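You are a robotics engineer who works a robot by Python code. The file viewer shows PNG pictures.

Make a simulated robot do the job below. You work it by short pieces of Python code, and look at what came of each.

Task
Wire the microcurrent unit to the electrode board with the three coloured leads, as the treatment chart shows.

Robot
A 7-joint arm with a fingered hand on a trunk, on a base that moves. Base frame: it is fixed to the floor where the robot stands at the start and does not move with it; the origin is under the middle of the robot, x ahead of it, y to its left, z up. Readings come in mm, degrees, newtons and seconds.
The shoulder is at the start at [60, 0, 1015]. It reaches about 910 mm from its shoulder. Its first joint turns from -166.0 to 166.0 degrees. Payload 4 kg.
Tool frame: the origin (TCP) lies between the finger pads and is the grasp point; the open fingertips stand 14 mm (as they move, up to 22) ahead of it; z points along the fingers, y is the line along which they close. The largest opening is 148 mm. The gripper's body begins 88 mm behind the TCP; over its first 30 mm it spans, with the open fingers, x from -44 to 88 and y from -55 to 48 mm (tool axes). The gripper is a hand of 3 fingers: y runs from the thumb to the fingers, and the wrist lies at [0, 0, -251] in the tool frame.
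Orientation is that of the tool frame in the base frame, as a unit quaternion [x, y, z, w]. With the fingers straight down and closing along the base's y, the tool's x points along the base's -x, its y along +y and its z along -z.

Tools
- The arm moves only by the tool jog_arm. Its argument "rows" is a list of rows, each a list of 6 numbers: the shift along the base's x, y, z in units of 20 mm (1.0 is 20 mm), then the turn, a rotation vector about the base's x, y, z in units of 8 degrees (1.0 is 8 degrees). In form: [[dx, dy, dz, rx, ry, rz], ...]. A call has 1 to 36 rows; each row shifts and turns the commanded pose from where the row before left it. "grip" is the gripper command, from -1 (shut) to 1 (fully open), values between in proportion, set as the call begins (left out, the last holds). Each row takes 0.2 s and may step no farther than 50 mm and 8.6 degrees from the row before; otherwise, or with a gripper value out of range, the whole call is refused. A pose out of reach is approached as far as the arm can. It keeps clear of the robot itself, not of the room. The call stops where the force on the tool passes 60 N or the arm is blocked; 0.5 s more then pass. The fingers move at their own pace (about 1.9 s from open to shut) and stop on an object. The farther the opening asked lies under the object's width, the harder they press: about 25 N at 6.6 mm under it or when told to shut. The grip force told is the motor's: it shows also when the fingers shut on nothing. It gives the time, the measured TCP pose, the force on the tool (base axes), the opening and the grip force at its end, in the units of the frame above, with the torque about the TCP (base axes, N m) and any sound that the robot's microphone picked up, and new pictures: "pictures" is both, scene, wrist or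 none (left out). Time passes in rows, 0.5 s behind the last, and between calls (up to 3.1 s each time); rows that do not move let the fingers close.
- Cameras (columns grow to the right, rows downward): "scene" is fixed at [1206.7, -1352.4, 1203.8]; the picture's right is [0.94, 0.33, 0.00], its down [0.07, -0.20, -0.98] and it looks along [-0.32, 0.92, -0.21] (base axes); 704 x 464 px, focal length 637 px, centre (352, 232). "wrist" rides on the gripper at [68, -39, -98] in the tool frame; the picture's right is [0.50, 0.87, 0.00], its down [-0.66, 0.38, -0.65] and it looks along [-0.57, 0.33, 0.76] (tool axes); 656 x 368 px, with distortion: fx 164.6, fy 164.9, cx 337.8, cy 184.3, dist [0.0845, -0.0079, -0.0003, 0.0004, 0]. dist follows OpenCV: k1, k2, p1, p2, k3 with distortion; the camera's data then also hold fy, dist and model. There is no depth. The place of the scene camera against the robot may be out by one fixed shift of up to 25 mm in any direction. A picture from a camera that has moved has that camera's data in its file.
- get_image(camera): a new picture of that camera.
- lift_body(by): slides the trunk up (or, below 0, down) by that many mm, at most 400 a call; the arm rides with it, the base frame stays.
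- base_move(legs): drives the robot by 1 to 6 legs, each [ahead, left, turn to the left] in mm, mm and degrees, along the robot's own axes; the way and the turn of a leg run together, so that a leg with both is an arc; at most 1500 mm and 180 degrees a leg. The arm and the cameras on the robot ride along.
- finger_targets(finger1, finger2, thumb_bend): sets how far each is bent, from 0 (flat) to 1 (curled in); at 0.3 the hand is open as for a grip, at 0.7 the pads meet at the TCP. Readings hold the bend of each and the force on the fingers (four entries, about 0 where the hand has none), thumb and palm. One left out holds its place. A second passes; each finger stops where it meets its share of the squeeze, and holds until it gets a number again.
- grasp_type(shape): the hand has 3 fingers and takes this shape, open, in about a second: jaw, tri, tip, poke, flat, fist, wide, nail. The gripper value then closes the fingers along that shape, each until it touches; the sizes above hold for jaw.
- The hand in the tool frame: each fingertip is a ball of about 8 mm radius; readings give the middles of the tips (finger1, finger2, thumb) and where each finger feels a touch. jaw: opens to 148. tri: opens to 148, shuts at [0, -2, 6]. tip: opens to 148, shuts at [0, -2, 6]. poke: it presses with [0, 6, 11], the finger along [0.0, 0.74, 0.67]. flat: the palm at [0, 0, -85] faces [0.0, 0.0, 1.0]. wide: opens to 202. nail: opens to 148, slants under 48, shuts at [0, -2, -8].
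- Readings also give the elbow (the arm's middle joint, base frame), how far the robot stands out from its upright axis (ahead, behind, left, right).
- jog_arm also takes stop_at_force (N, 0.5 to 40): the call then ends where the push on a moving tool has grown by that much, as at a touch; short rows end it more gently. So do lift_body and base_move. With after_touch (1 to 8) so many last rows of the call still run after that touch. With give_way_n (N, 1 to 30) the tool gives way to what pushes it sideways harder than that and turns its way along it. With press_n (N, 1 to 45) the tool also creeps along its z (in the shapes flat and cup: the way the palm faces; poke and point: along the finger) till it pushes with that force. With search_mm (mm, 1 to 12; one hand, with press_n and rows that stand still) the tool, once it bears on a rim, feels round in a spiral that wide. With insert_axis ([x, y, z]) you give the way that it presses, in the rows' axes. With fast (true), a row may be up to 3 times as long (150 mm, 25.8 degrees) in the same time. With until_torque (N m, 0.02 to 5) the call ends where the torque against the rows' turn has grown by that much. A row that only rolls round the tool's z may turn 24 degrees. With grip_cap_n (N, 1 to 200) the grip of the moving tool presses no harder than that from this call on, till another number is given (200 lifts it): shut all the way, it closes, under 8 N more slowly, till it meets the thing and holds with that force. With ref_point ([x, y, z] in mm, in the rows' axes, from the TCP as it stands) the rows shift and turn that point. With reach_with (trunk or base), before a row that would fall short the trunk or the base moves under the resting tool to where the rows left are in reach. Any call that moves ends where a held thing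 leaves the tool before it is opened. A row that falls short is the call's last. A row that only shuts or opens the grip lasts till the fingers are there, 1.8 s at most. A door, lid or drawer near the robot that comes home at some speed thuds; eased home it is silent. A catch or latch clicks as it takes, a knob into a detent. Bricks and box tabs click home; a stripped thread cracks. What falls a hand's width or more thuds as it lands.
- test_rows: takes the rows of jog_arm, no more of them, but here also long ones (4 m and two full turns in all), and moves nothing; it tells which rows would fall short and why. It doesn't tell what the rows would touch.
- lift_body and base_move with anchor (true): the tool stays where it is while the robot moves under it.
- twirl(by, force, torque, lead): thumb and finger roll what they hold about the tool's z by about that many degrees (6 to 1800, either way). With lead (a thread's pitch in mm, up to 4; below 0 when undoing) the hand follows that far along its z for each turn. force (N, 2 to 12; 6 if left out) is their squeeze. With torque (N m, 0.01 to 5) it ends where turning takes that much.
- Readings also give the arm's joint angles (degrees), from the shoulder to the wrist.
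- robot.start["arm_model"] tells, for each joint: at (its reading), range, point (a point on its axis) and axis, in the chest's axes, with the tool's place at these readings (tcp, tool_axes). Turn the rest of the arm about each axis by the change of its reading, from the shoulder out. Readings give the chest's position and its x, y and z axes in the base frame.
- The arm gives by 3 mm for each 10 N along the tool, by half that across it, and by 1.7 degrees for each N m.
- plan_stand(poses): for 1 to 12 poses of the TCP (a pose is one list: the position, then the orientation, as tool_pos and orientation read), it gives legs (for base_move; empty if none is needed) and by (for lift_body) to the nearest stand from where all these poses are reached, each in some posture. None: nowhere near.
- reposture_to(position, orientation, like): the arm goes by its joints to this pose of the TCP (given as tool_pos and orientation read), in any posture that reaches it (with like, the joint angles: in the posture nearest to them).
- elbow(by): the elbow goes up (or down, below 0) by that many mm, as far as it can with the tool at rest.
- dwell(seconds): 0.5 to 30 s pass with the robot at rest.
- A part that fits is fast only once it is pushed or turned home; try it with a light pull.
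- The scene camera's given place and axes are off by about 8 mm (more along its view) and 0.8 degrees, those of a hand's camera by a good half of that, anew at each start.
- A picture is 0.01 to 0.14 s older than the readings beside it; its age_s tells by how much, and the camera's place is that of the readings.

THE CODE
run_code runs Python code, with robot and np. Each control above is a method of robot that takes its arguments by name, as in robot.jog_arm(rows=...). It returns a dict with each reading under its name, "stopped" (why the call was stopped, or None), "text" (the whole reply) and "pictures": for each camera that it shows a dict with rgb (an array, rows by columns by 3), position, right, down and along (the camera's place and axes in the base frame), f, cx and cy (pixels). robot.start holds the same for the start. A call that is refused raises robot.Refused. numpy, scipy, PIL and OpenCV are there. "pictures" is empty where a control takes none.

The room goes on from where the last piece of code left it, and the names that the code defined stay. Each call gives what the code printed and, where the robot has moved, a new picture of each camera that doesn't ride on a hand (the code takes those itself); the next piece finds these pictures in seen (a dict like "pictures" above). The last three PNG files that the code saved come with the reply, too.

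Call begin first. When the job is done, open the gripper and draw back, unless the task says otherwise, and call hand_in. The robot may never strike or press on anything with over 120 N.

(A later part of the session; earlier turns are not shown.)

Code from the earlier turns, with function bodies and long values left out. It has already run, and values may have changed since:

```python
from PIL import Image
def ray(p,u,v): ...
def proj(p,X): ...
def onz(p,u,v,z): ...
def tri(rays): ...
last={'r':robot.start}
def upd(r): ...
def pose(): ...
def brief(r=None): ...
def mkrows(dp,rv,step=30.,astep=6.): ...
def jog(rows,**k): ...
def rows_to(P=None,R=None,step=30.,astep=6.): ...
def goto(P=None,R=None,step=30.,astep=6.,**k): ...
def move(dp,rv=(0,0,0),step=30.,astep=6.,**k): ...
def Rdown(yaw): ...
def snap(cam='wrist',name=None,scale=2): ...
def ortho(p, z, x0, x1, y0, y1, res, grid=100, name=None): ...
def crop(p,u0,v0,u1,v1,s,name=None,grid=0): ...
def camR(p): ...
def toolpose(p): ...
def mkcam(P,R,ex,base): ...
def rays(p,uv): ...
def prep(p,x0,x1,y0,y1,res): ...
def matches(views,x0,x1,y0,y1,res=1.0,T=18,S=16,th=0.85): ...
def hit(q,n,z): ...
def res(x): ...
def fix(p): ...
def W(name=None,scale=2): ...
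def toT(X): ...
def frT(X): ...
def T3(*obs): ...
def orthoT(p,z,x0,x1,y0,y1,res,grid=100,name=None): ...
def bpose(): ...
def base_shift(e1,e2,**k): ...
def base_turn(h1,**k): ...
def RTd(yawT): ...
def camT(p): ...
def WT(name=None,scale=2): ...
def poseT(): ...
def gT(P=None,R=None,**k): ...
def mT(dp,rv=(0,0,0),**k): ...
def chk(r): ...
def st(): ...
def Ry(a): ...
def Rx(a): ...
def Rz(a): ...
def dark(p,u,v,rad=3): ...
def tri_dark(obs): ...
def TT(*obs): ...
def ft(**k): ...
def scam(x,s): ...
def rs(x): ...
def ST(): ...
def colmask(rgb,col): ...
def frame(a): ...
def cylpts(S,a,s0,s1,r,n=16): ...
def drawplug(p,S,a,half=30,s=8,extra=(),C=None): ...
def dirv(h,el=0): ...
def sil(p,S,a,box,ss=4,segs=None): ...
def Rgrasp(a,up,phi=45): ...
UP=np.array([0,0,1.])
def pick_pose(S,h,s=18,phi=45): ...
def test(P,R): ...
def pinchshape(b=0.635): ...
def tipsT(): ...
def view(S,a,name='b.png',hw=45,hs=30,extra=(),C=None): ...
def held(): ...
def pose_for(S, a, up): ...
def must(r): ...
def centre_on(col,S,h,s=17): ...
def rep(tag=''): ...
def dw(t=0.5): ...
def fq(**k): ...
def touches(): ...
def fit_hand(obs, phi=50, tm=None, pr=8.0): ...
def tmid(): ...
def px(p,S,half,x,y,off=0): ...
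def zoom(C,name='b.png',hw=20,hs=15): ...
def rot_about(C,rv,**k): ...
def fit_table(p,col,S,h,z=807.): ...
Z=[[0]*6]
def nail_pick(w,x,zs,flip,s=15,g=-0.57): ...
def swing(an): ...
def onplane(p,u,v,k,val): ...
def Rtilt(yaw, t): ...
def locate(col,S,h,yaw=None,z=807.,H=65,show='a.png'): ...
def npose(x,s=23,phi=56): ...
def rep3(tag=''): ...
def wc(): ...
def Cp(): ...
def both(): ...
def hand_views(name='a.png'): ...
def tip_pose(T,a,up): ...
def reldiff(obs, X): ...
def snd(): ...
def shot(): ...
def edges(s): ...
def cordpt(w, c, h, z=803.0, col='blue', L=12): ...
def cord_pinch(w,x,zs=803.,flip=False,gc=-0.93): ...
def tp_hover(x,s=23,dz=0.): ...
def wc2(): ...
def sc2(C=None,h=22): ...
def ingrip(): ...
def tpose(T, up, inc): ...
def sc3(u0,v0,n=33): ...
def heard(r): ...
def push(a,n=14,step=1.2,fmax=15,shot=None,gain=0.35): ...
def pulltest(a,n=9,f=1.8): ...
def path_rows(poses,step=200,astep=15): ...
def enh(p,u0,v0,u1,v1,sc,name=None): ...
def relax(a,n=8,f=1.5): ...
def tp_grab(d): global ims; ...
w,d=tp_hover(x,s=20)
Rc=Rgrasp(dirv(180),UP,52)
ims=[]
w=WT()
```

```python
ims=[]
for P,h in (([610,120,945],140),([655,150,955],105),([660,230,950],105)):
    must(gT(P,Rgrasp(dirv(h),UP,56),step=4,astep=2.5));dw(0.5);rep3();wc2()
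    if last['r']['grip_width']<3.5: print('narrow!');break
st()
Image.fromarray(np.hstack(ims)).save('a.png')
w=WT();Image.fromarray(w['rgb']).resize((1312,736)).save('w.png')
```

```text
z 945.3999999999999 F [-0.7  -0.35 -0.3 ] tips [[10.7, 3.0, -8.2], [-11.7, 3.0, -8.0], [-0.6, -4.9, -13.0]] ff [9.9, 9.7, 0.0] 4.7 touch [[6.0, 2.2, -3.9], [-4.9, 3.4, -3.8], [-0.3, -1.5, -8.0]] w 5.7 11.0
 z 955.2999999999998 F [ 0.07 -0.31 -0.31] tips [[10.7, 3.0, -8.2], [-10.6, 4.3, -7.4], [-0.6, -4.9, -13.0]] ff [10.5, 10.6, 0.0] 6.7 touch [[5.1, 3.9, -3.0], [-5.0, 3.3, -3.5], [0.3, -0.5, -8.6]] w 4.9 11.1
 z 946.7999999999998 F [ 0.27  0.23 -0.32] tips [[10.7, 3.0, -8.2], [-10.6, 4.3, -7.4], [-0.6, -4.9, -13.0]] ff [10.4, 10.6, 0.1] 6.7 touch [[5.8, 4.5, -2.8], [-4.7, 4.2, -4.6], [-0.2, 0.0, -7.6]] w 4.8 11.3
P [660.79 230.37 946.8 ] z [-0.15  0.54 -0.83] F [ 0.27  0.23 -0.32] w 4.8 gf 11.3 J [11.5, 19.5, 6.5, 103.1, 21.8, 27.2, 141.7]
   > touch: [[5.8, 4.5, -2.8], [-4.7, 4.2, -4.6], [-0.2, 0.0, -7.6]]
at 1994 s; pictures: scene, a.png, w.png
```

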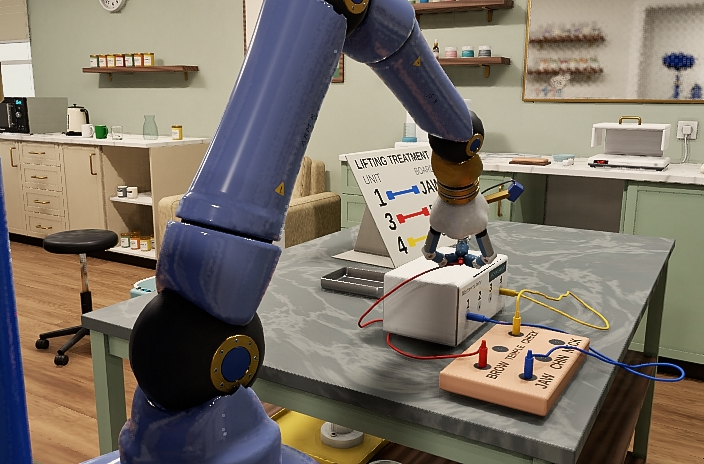

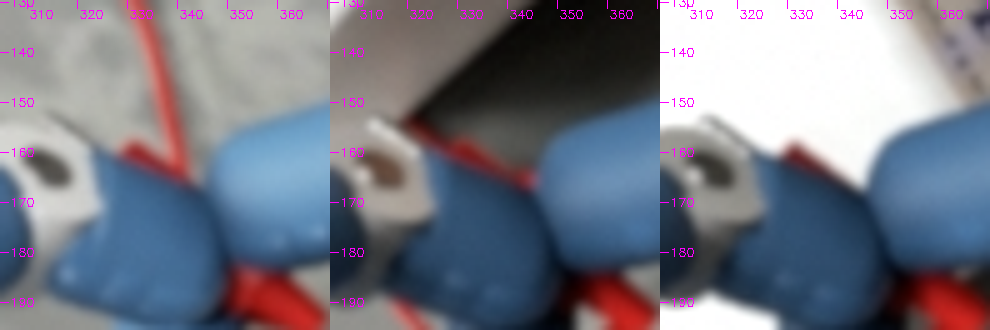

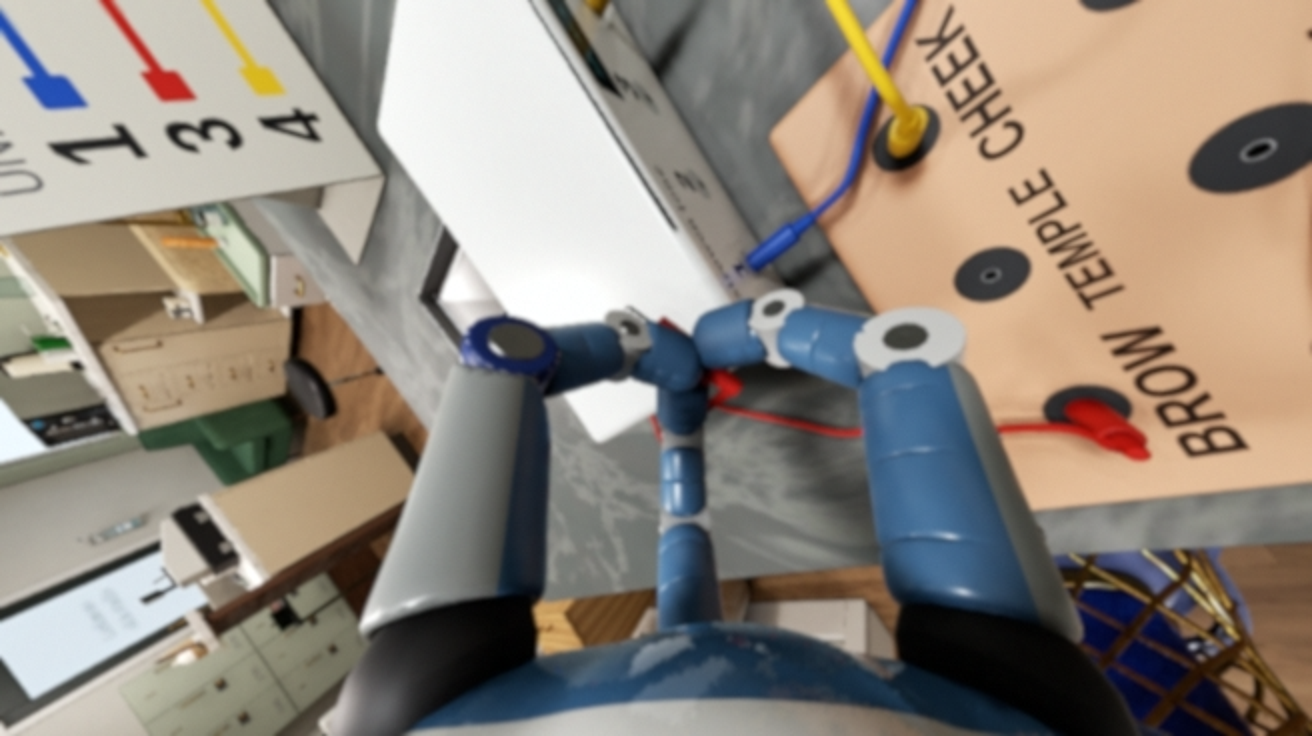

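```python
ims=[]
must(gT([635,315,932],Rgrasp(dirv(85),UP,62),step=4,astep=1.5));dw(0.5);rep3();wc2();st()
mT([0,0,-25],step=1,stop_at_force=1.5);dw(0.5);rep3('down');wc2()
s=ST();Image.fromarray(crop(s,340,200,540,380,5,None,20)).save('b.png')
Image.fromarray(np.hstack(ims)).save('a.png')
w=WT();Image.fromarray(w['rgb']).resize((1312,736)).save('w.png')
```

```text
z 932.8999999999999 F [ 0.13  0.17 -0.37] tips [[10.7, 3.0, -8.2], [-10.6, 4.3, -7.4], [-0.6, -4.9, -13.0]] ff [10.5, 10.5, 0.0] 6.6 touch [[5.0, 4.3, -3.4], [-5.5, 3.9, -3.3], [0.0, 0.1, -8.0]] w 4.6 11.2
P [634.41 315.54 932.9 ] z [ 0.04  0.47 -0.88] F [ 0.13  0.17 -0.37] w 4.6 gf 11.2 J [-23.5, 39.4, -33.6, 77.2, 27.1, 42.0, 170.2]
   > touch: [[5.0, 4.3, -3.4], [-5.5, 3.9, -3.3], [0.0, 0.1, -8.0]]
   ! stopped in row 22: the force on the tool changed by as much as was asked; the commanded pose now lies on the row's line, as far along as the tool got
down z 913.5999999999999 F [ 0.56 -0.23  1.45] tips [[10.7, 3.0, -8.2], [-10.6, 4.3, -7.4], [-0.6, -4.9, -13.0]] ff [10.7, 10.7, 0.0] 7.2 touch [[4.8, 3.5, -2.5], [-5.3, 3.5, -2.7], [0.2, -0.1, -7.6]] w 5.2 10.7
at 2005 s; pictures: scene, b.png, a.png, w.png
```

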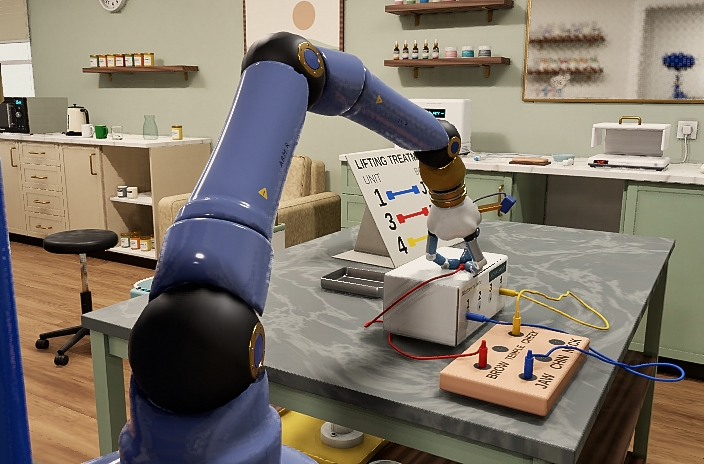

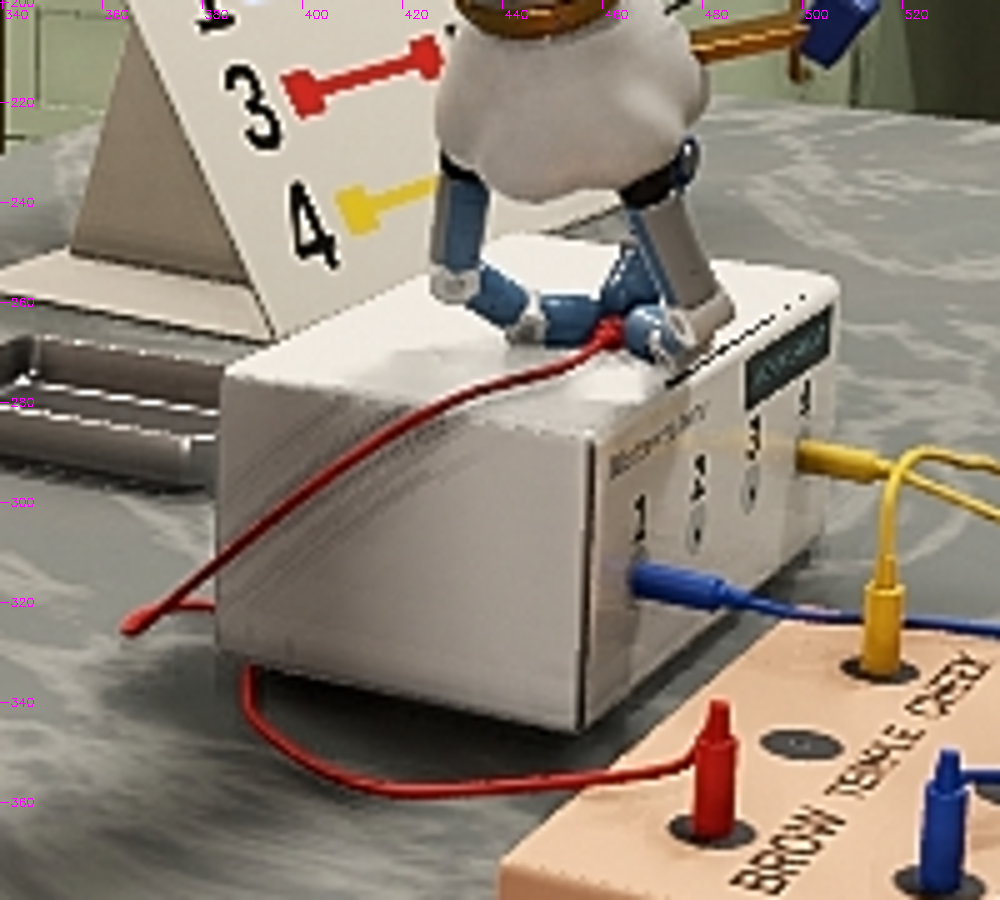

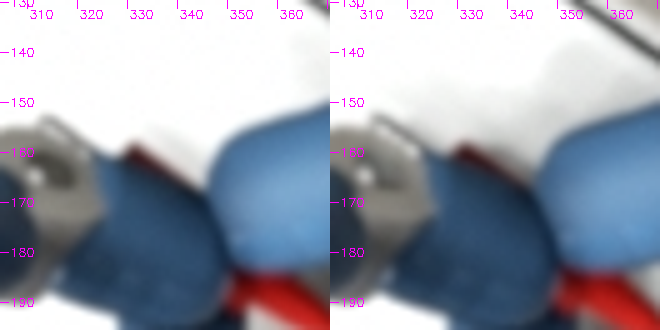

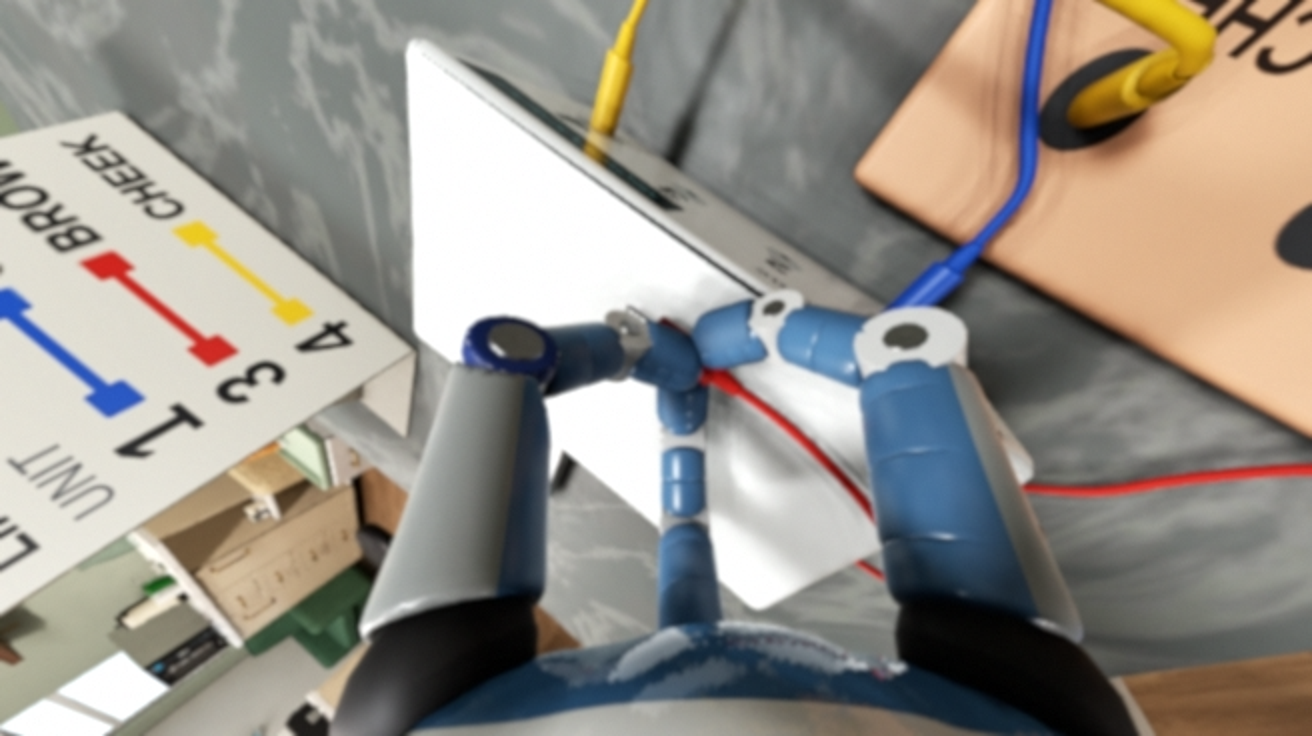

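```python
ims=[]
mT([0,0,0.8],step=1)
for g in (-0.88,-0.8,-0.72):
    jog(Z*4,grip=g);dw(0.5);rep3(g);wc2()
dw(1.5);wc2()
Image.fromarray(np.hstack(ims)).save('a.png')
s=ST();Image.fromarray(crop(s,340,200,540,380,5,None,20)).save('b.png')
```

```text
-0.88 z 915.7999999999998 F [0.58 1.22 3.4 ] tips [[12.4, 6.3, -7.8], [-12.6, 7.0, -7.0], [0.2, -13.3, -7.6]] ff [3.7, 3.1, 0.0] 2.3 touch [[5.4, 8.2, -3.7], [-5.1, 8.1, -3.8], [-1.2, -9.3, -2.0]] w 9.6 0.1
-0.8 z 916.2999999999998 F [-0.13  0.21  1.74] tips [[13.1, 8.6, -8.1], [-13.0, 8.5, -8.2], [0.4, -15.4, -7.6]] ff [1.3, 0.3, 0.0] 0.6 touch [[10.7, 11.5, -2.7], [-8.6, 9.9, -3.9], [0.0, -10.3, -0.7]] w 14.5 0.0
-0.72 z 916.7999999999998 F [-0.58  0.24  3.32] tips [[15.9, 9.3, -7.6], [-16.1, 8.8, -8.2], [-0.4, -17.7, -8.1]] ff [2.1, 1.4, 0.0] 0.1 touch [[17.4, 14.4, -1.0], [-16.9, 14.9, -1.1], None] w 21.6 0.1
at 2014 s; pictures: scene, a.png, b.png
```

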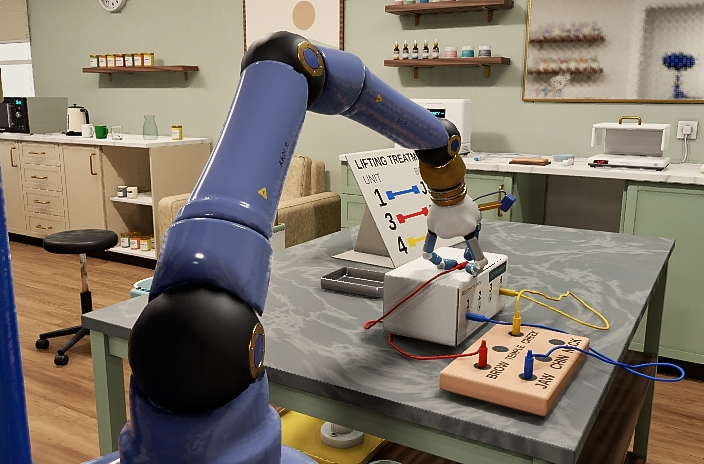

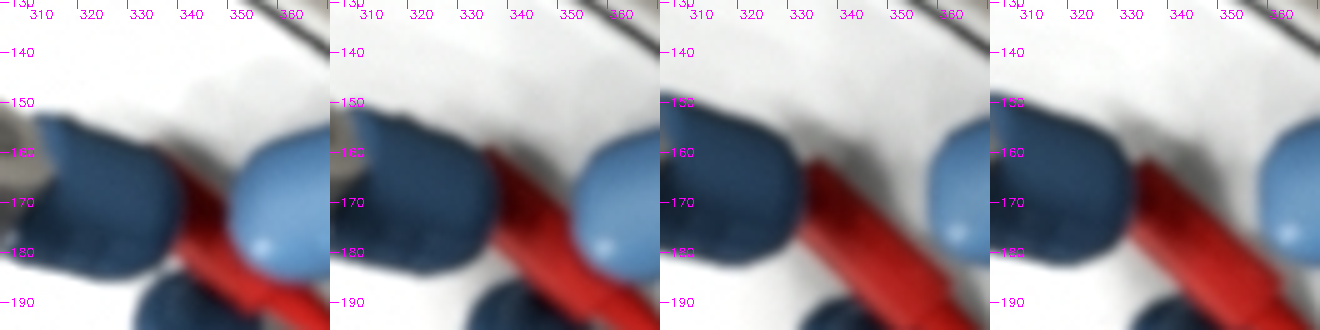

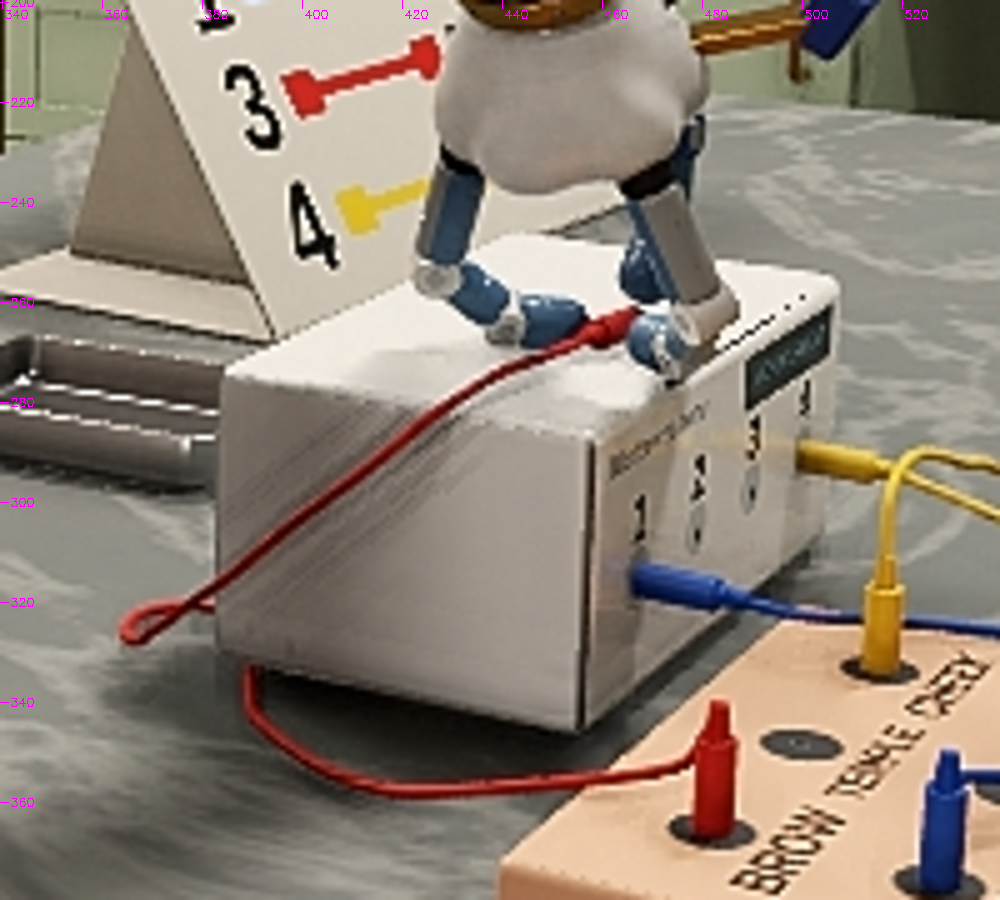

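```python
must(mT([0,0,8],step=2));must(mT([0,0,50],step=6));dw(1)
must(gT([640,300,1010],Rdown(60),step=10,astep=6));dw();st()
w=WT();Image.fromarray(w['rgb']).resize((1312,736)).save('w.png')
ortho(w,915,500,900,100,500,0.5,grid=50,name='a.png');
print(last['r']['chest position'],last['r'].get('trunk travel'))
```

```text
! out of reach, approached as far as the arm can: row 10 (row 10: the arm is stretched; short by 3.0 mm and 6.0 degrees)
Traceback (most recent call last):
  File "code210", line 2, in <module>
    must(gT([640,300,1010],Rdown(60),step=10,astep=6));dw();st()
    ~~~~^^^^^^^^^^^^^^^^^^^^^^^^^^^^^^^^^^^^^^^^^^^^^^
  File "code30", line 3, in must
    if r['stopped'] or 'out of reach' in r['text']: raise RuntimeError(r['stopped'] or 'reach')
                                                    ^^^^^^^^^^^^^^^^^^^^^^^^^^^^^^^^^^^^^^^^^^^
RuntimeError: reach
at 2020 s; pictures: scene
```

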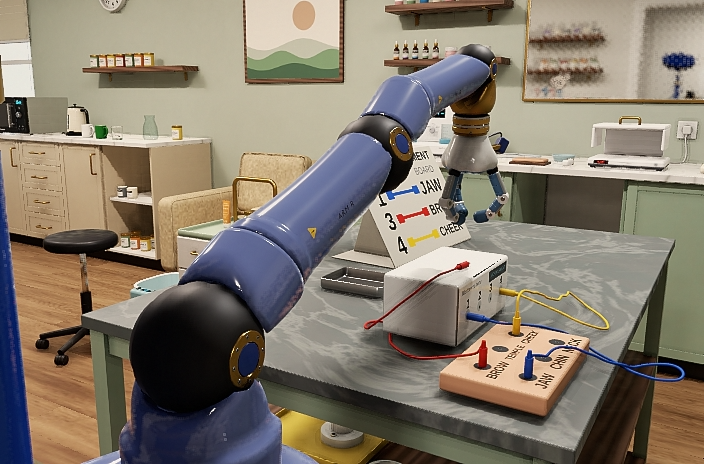

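```python
must(gT([647,60,1050],Rdown(90),step=20,astep=6));st()
print(last['r']['chest position'],[l for l in last['r']['text'].split('\n') if 'trunk' in l])
def okb(r):
    if r['stopped']: raise RuntimeError(r['stopped'])
okb(base_shift(850,-420));okb(base_turn(136))
for p in ((1030,-370),(1165,-248),(1245,-150),(1290,-40),(1300,60)): okb(base_shift(*p))
okb(base_turn(180));st()
```

```text
P [ 646.01   62.32 1048.1 ] z [ 0.  0. -1.] F [0.33 0.38 0.2 ] w 21.2 gf 0.1 J [-23.5, 7.5, -25.7, 93.5, 3.1, 79.6, 87.2]
[913.4, -955.0, 991.2] ['trunk travel left (down, up): [-427.0, 163.0]']
base (array([ 852.12, -421.09]), np.float64(89.60231790633357)) None [556.0, 332.0, 327.0, 297.0]
base (array([ 852.67, -421.28]), np.float64(135.30707367806804)) None [556.0, 348.0, 318.0, 305.0]
base (array([1027.87, -367.27]), np.float64(135.28641492497903)) None [556.0, 328.0, 318.0, 317.0]
base (array([1164.57, -251.42]), np.float64(134.9844744917233)) None [556.0, 327.0, 319.0, 298.0]
base (array([1244.53, -149.98]), np.float64(135.07190606161947)) None [556.0, 339.0, 319.0, 312.0]
base (array([1288.38,  -42.21]), np.float64(135.1751917046211)) None [556.0, 328.0, 325.0, 314.0]
base (array([1298.85,   58.57]), np.float64(135.23716473970296)) None [556.0, 315.0, 318.0, 325.0]
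base (array([1298.8 ,   58.36]), np.float64(179.95966625387865)) None [556.0, 331.0, 318.0, 313.0]
P [ 837.8    56.57 1049.6 ] z [-0.  0. -1.] F [ 0.41  0.5  -0.3 ] w 21.2 gf 0.0 J [-23.5, 7.6, -25.7, 93.3, 3.1, 79.8, 87.3]
at 2038 s; pictures: scene
```

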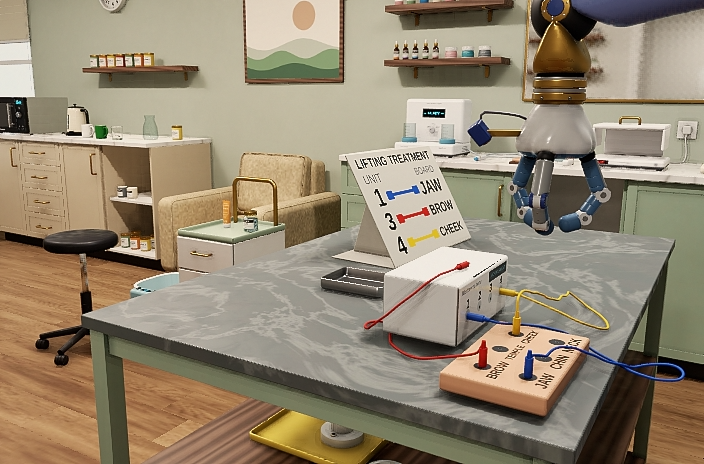

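```python
okb(base_shift(1268,170))
upd(robot.lift_body(by=90));st()
must(gT([680,320,1010],Rdown(200),step=20,astep=6));dw();st()
w=WT();Image.fromarray(w['rgb']).resize((1312,736)).save('w.png')
ortho(w,915,500,900,100,500,0.5,grid=50,name='a.png');
```

```text
base (array([1268.04,  169.39]), np.float64(179.95406283211656)) None [556.0, 345.0, 318.0, 318.0]
P [ 807.36  165.62 1138.6 ] z [-0.  0. -1.] F [ 0.31  0.47 -0.1 ] w 21.2 gf 0.0 J [-23.2, 7.6, -25.3, 93.2, 3.1, 79.9, 87.3]
P [ 679.63  321.17 1009.6 ] z [ 0.01 -0.   -1.  ] F [ 0.29 -0.22  0.08] w 21.2 gf 0.0 J [2.7, 39.0, -22.9, 70.7, 14.9, 73.5, 45.0]
at 2044 s; pictures: scene, w.png, a.png
```

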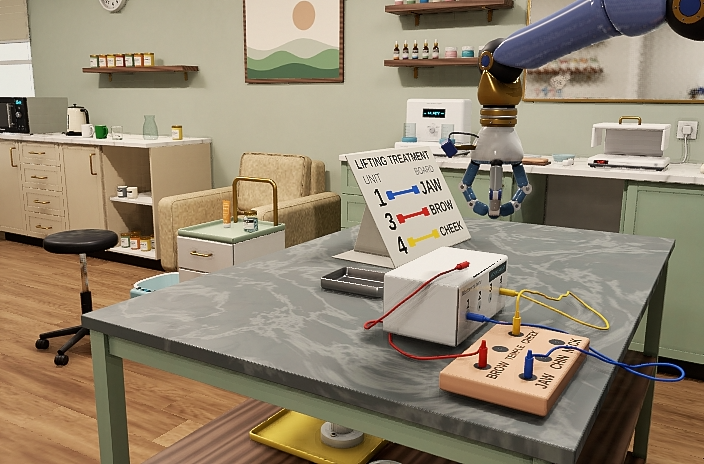

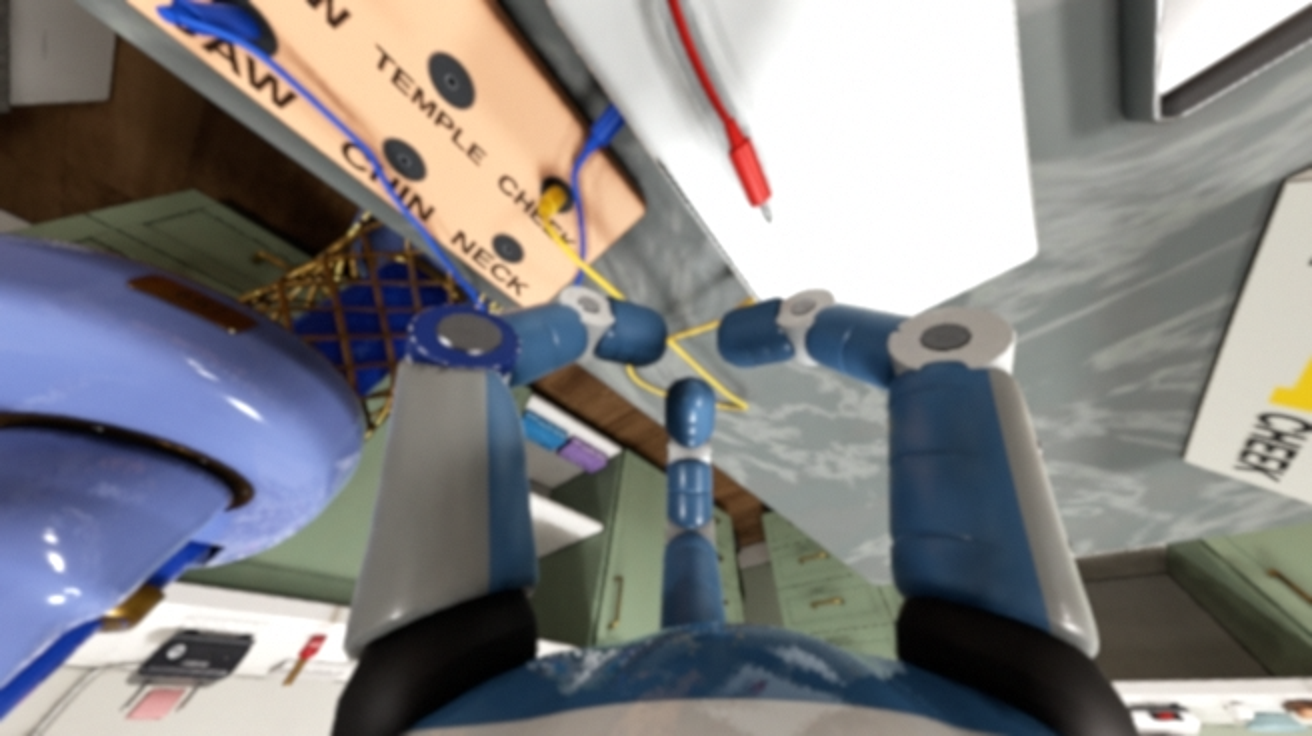

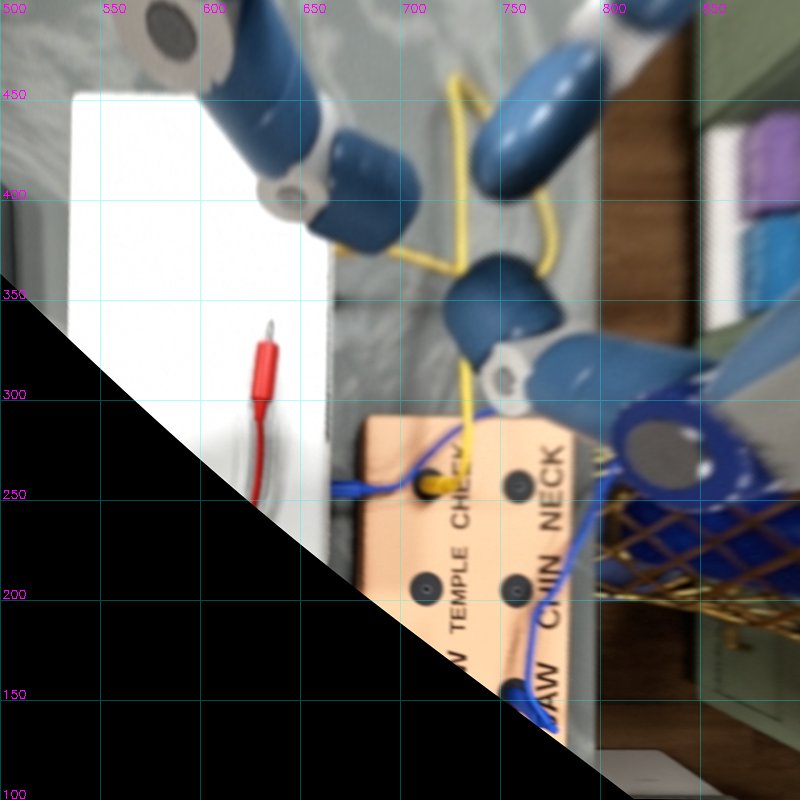

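```python
x=locate('red',(634,328),83,yaw=200,z=915.)
upd(robot.grasp_type(shape='nail'));jog(Z*10,grip=-0.57,grip_cap_n=5)
must(gT(np.array([x[0],x[1],958.])-dirv(x[2])*14,Rdown(x[2]+180),step=10,astep=6));dw();st()
w=WT();x2=fit_table(w,'red',x[:2],x[2],915.);print(x2)
Image.fromarray(drawplug(w,[x[0],x[1],915],dirv(x[2]),45,8)).save('b.png')
```

```text
plug [634.1  327.52  83.54]
P [631.32 313.25 956.7 ] z [-0. -0. -1.] F [-0.21 -0.17 -0.1 ] w 32.1 gf 0.0 J [10.0, 48.7, -8.2, 60.3, 6.7, 71.3, -11.1]
[633.19 328.43  82.98]
at 2055 s; pictures: scene, a.png, b.png
```

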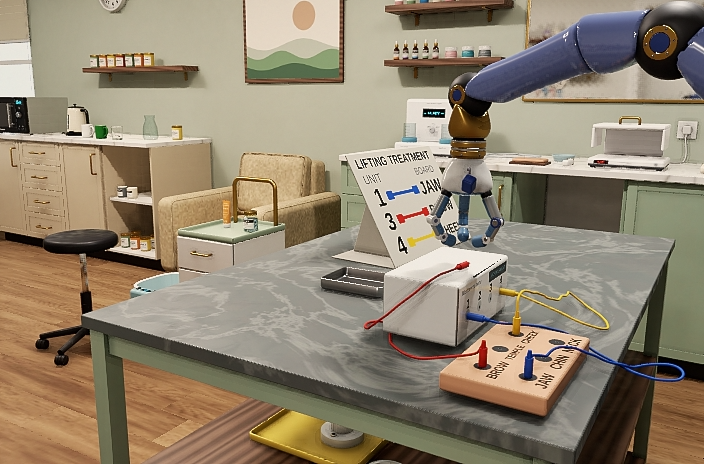

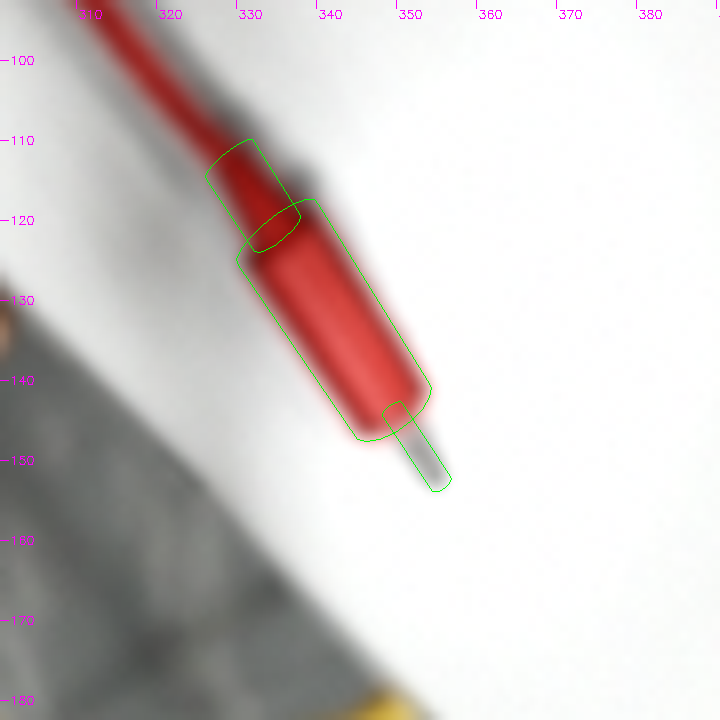

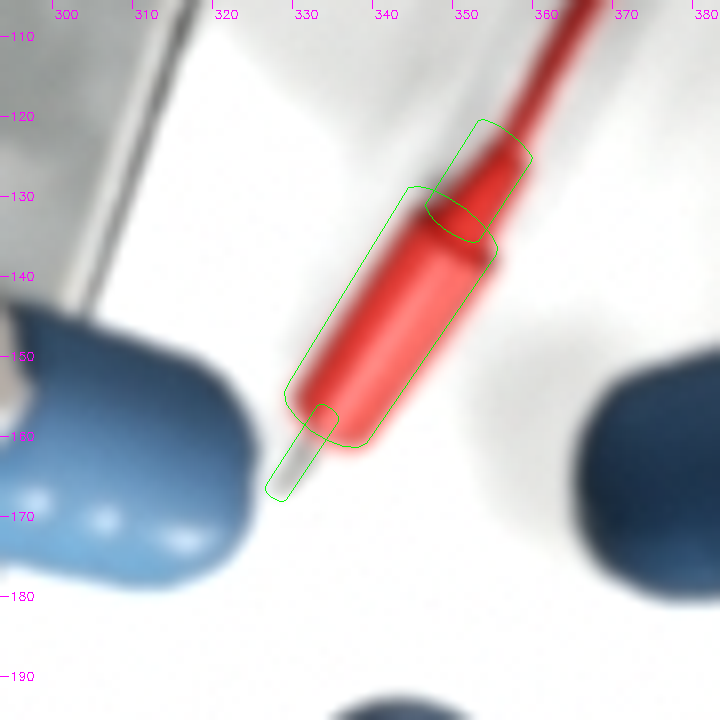

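```python
nail_pick(w,x2,911.,True,s=14)
ims=[]
must(mT([0,0,8],step=4));dw(0.5);rep3('lift');w=WT();ims.append(crop(w,290,130,400,220,5,None,10))
must(mT([0,0,16],step=4));dw(0.5);rep3('lift');w=WT();ims.append(crop(w,290,130,400,220,5,None,10))
Image.fromarray(np.hstack(ims)).save('a.png')
```

```text
hover P [626.86 313.53 923.1 ] F [-0.15 -0.13  0.11] tips [[19.8, 12.3, -8.2], [-19.2, 12.3, -8.1]] tipz [931.39 931.17] ff [0.0, 0.1, 0.0] []
   ! stopped in row 12: the force on the tool changed by as much as was asked; the commanded pose now lies on the row's line, as far along as the tool got
touch P [627.06 313.57 908.9 ] F [0.06 0.22 0.6 ] tips [[19.8, 12.3, -8.2], [-19.2, 12.3, -8.1]] tipz [917.19 916.97] ff [0.1, 0.1, 0.0] ['touch: [-, -, [0.3, -23.4, -0.2]]']
press P [627.06 313.57 908.8 ] F [ 0.31 -0.01  2.02] tips [[19.8, 12.3, -8.2], [-19.2, 12.3, -8.1]] tipz [917.09 916.87] ff [0.2, 0.9, 0.0] ['touch: [-, [-18.3, 7.2, 0.5], [-0.7, -23.8, -0.1]]']
shut P [626.56 315.41 908.8 ] F [ 0.61 -0.09  2.36] tips [[9.9, 7.1, -10.4], [-10.3, 6.4, -10.1]] tipz [919.22 918.87] ff [1.8, 1.7, 0.0] ['touch: [[9.8, 1.2, -7.9], [-11.5, 0.7, -8.0], [-0.3, -12.9, -5.7]]']
[[9.9, 7.1, -10.4], [-10.3, 6.4, -10.1], [-0.9, -16.6, -9.2]] 16.0
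lift z 914.6999999999999 F [-0.31 -0.2  -0.12] tips [[9.9, 7.1, -10.4], [-9.9, 6.5, -9.9], [0.0, -16.7, -7.9]] ff [1.7, 1.5, 0.0] 3.5 touch [[10.2, 1.1, -8.4], [-9.7, 1.3, -7.8], [0.0, -11.2, -7.5]] w 15.3 4.9
lift z 930.5999999999999 F [-0.21  0.04 -0.12] tips [[9.9, 7.1, -10.4], [-9.9, 6.5, -9.9], [0.0, -16.7, -7.9]] ff [1.8, 1.5, 0.0] 3.5 touch [[10.2, 1.1, -8.6], [-9.4, 0.9, -8.7], [0.0, -11.3, -6.3]] w 15.3 5.2
at 2065 s; pictures: scene, a.png
```

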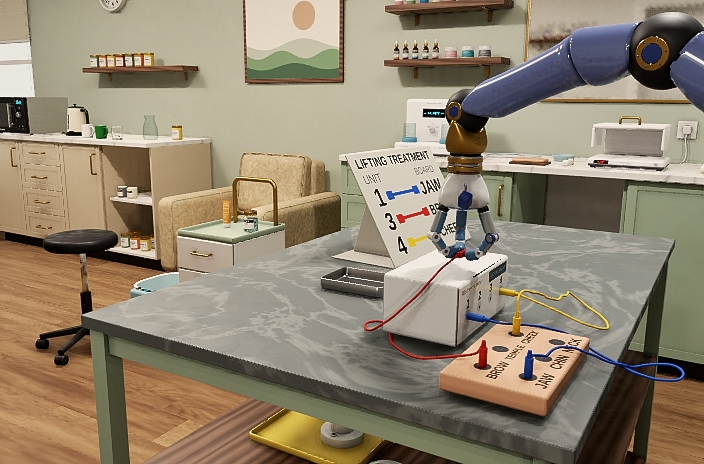

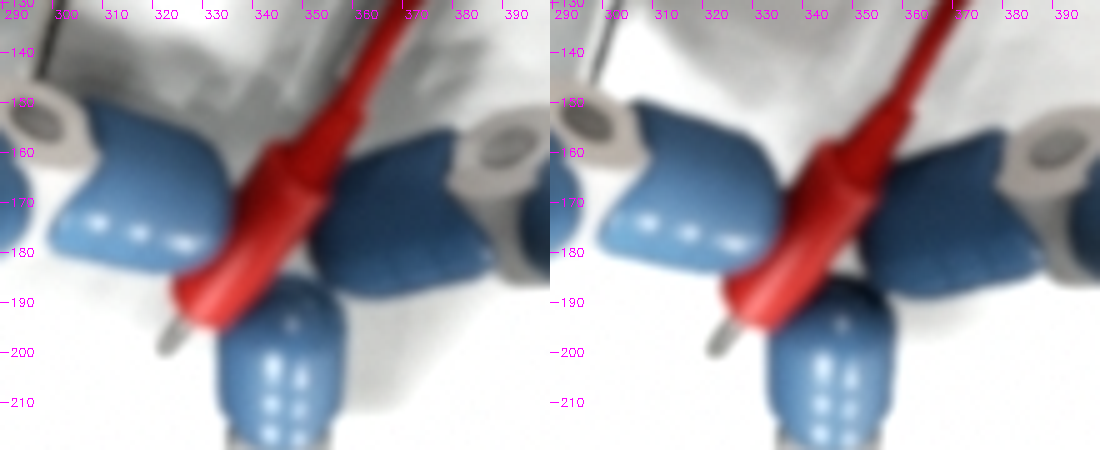

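```python
ims=[]
def wc3():
    w=WT();ims.append(crop(w,290,130,400,220,4,None,10));return w
for P,h in (([700,300,942],65),([765,335,942],60)):
    must(gT(P,Rdown(h+180),step=5,astep=2.5));dw(0.5);rep3();wc3()
    if last['r']['grip_width']<9: print('narrow!');break
Image.fromarray(np.hstack(ims)).save('a.png')
s=ST();Image.fromarray(crop(s,360,210,600,400,5,None,20)).save('b.png')
```

```text
z 943.7999999999998 F [-0.04  0.08 -0.01] tips [[9.1, 6.1, -9.3], [-9.9, 6.5, -9.9], [0.0, -16.7, -7.9]] ff [2.3, 2.3, 0.0] 4.4 touch [[8.9, 0.7, -6.8], [-9.6, 2.1, -8.3], [-0.4, -10.9, -6.8]] w 14.0 4.7
 z 940.7999999999998 F [-0.22 -0.35 -0.08] tips [[9.1, 6.1, -9.3], [-8.6, 7.2, -10.0], [0.0, -16.7, -7.9]] ff [2.6, 2.3, 0.1] 4.4 touch [[9.6, 1.7, -6.9], [-8.7, 0.8, -7.3], [0.1, -11.6, -7.7]] w 13.9 5.0
at 2073 s; pictures: scene, a.png, b.png
```

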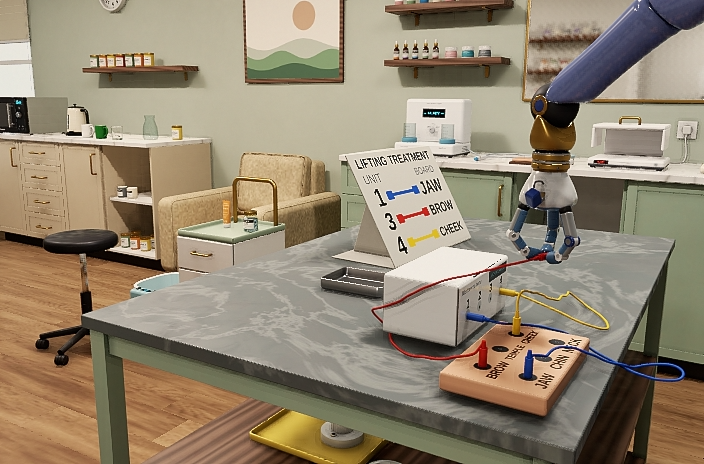

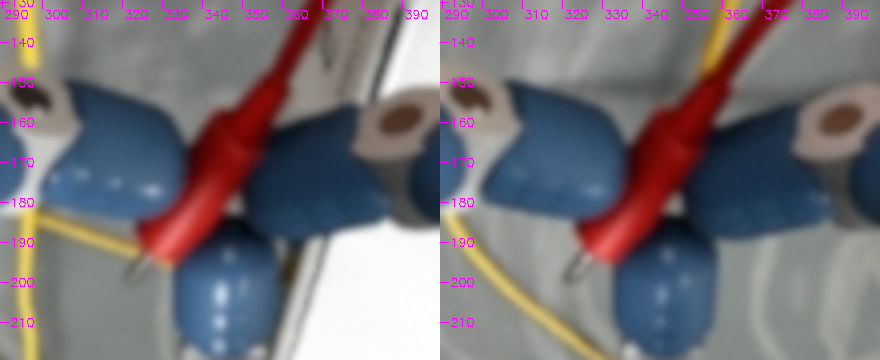

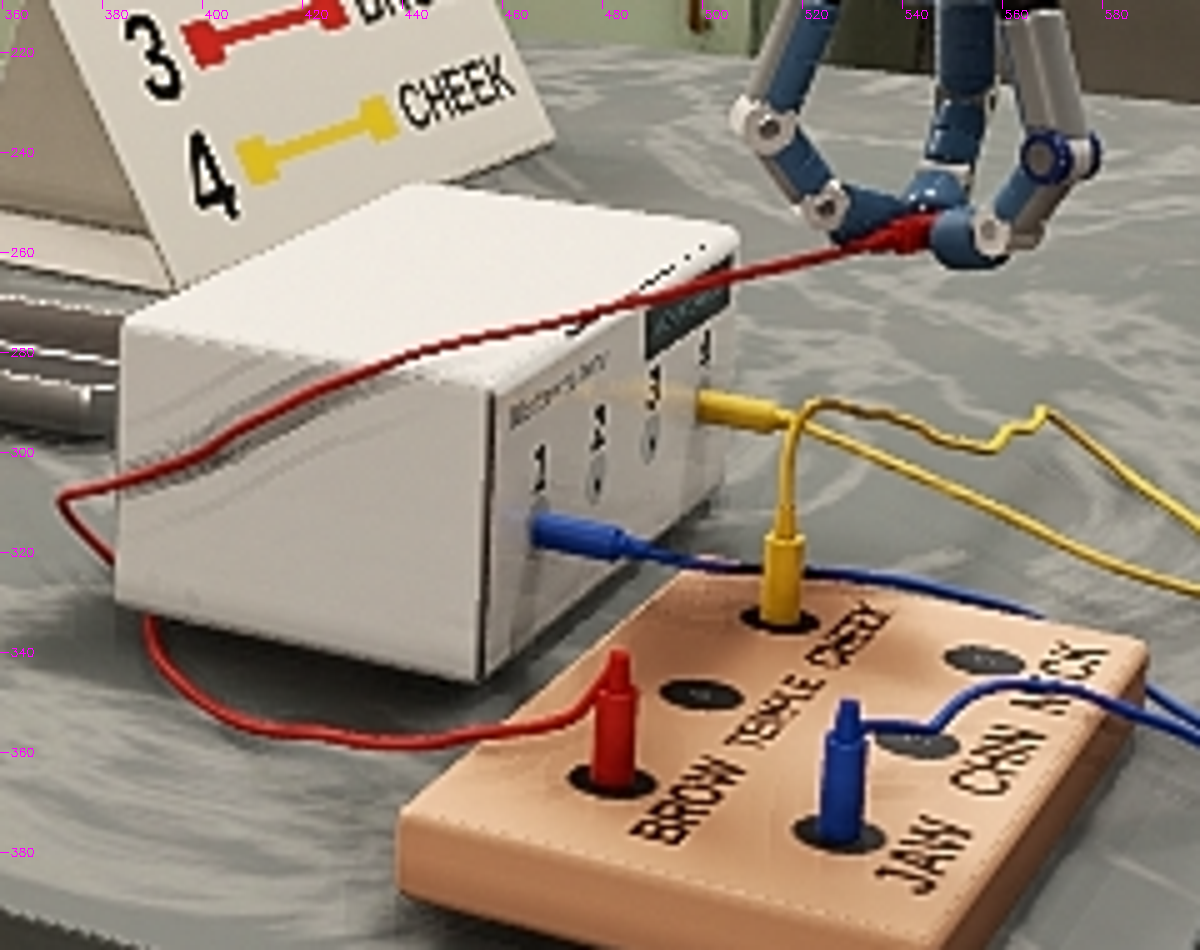

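```python
ims=[];sims=[]
for P,h in (([800,250,942],35),([850,210,942],20)):
    r=gT(P,Rdown(h+180),step=5,astep=2.5,stop_at_force=2);dw(0.5);rep3();wc3()
    s=ST();sims.append(crop(s,350,210,630,400,3,None,20))
    if last['r']['grip_width']<9 or r['stopped']: print('halt');break
Image.fromarray(np.hstack(ims)).save('a.png')
Image.fromarray(np.vstack(sims)).save('b.png')
```

```text
z 943.0999999999999 F [-0.19  0.26 -0.34] tips [[9.1, 6.1, -9.3], [-8.6, 7.2, -10.0], [0.0, -16.7, -7.9]] ff [2.7, 2.5, 0.0] 4.6 touch [[9.0, 1.0, -6.3], [-9.0, 1.0, -7.1], [-0.7, -11.7, -7.0]] w 13.9 5.0
 z 941.2999999999998 F [-0.35  0.59 -0.27] tips [[9.1, 6.1, -9.3], [-8.6, 7.2, -10.0], [0.0, -16.7, -7.9]] ff [2.9, 2.4, 0.0] 4.4 touch [[9.0, 1.1, -6.1], [-8.3, -0.5, -7.0], [-0.4, -11.1, -6.8]] w 13.7 5.1
at 2081 s; pictures: scene, a.png, b.png
```

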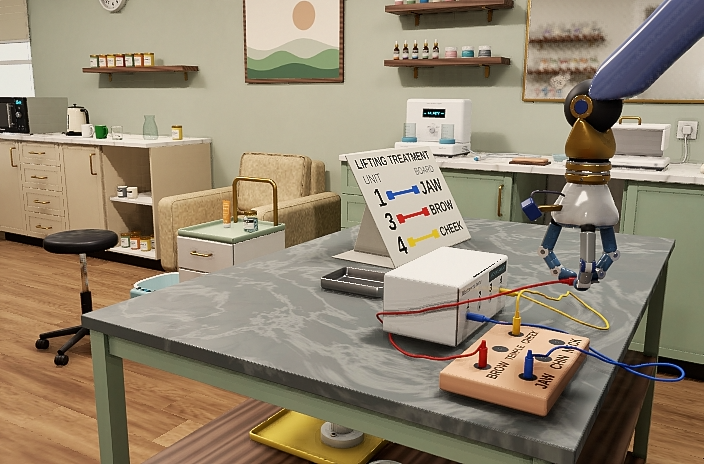

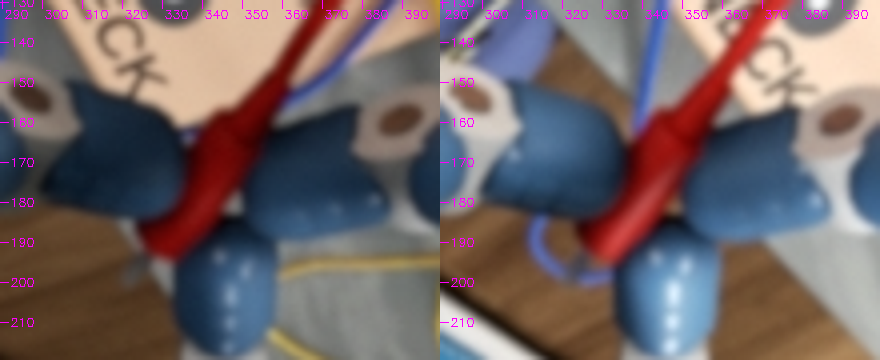

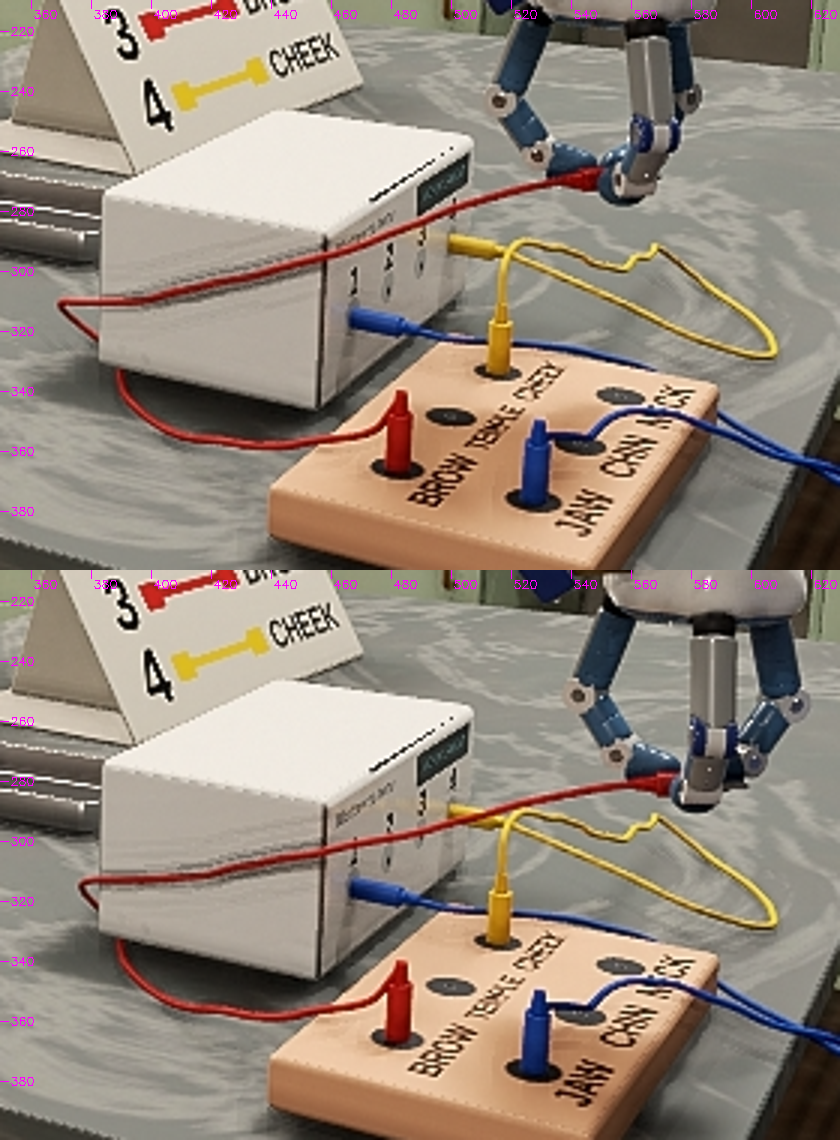

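```python
ims=[];sims=[]
for P,h in (([790,70,985],-20),([820,40,1000],-25)):
    r=gT(P,Rdown(h+180),step=5,astep=2.5,stop_at_force=2);dw(0.5);rep3();wc3()
    s=ST();sims.append(crop(s,350,210,630,400,3,None,20))
    if last['r']['grip_width']<9 or r['stopped']: print('halt');break
st()
Image.fromarray(np.hstack(ims)).save('a.png')
Image.fromarray(np.vstack(sims)).save('b.png')
```

```text
z 987.2999999999998 F [-0.14  0.03 -0.34] tips [[9.1, 6.1, -9.3], [-8.6, 7.2, -10.0], [0.0, -16.7, -7.9]] ff [2.7, 2.7, 0.0] 4.7 touch [[8.3, 0.1, -5.8], [-9.4, 0.4, -7.1], [0.0, -11.4, -7.0]] w 13.7 5.3
   ! stopped in row 9: the force on the tool changed by as much as was asked; the commanded pose now lies on the row's line, as far along as the tool got
 z 996.0999999999999 F [-0.25  0.49 -0.39] tips [[8.0, 5.9, -10.2], [-9.7, 7.1, -8.9], [-0.1, -15.8, -7.2]] ff [1.1, 3.9, 0.0] 4.0 touch [[6.2, -1.0, -2.7], [-6.6, -0.7, -2.5], [-1.7, -10.4, -3.0]] w 12.1 5.0
halt
P [813.33  44.21 996.1 ] z [-0.  0. -1.] F [-0.25  0.49 -0.39] w 12.1 gf 5.0 J [-37.3, 16.6, -23.3, 108.1, 7.6, 56.8, 124.9]
   > touch: [[6.2, -1.0, -2.7], [-6.6, -0.7, -2.5], [-1.7, -10.4, -3.0]]
at 2092 s; pictures: scene, a.png, b.png
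```

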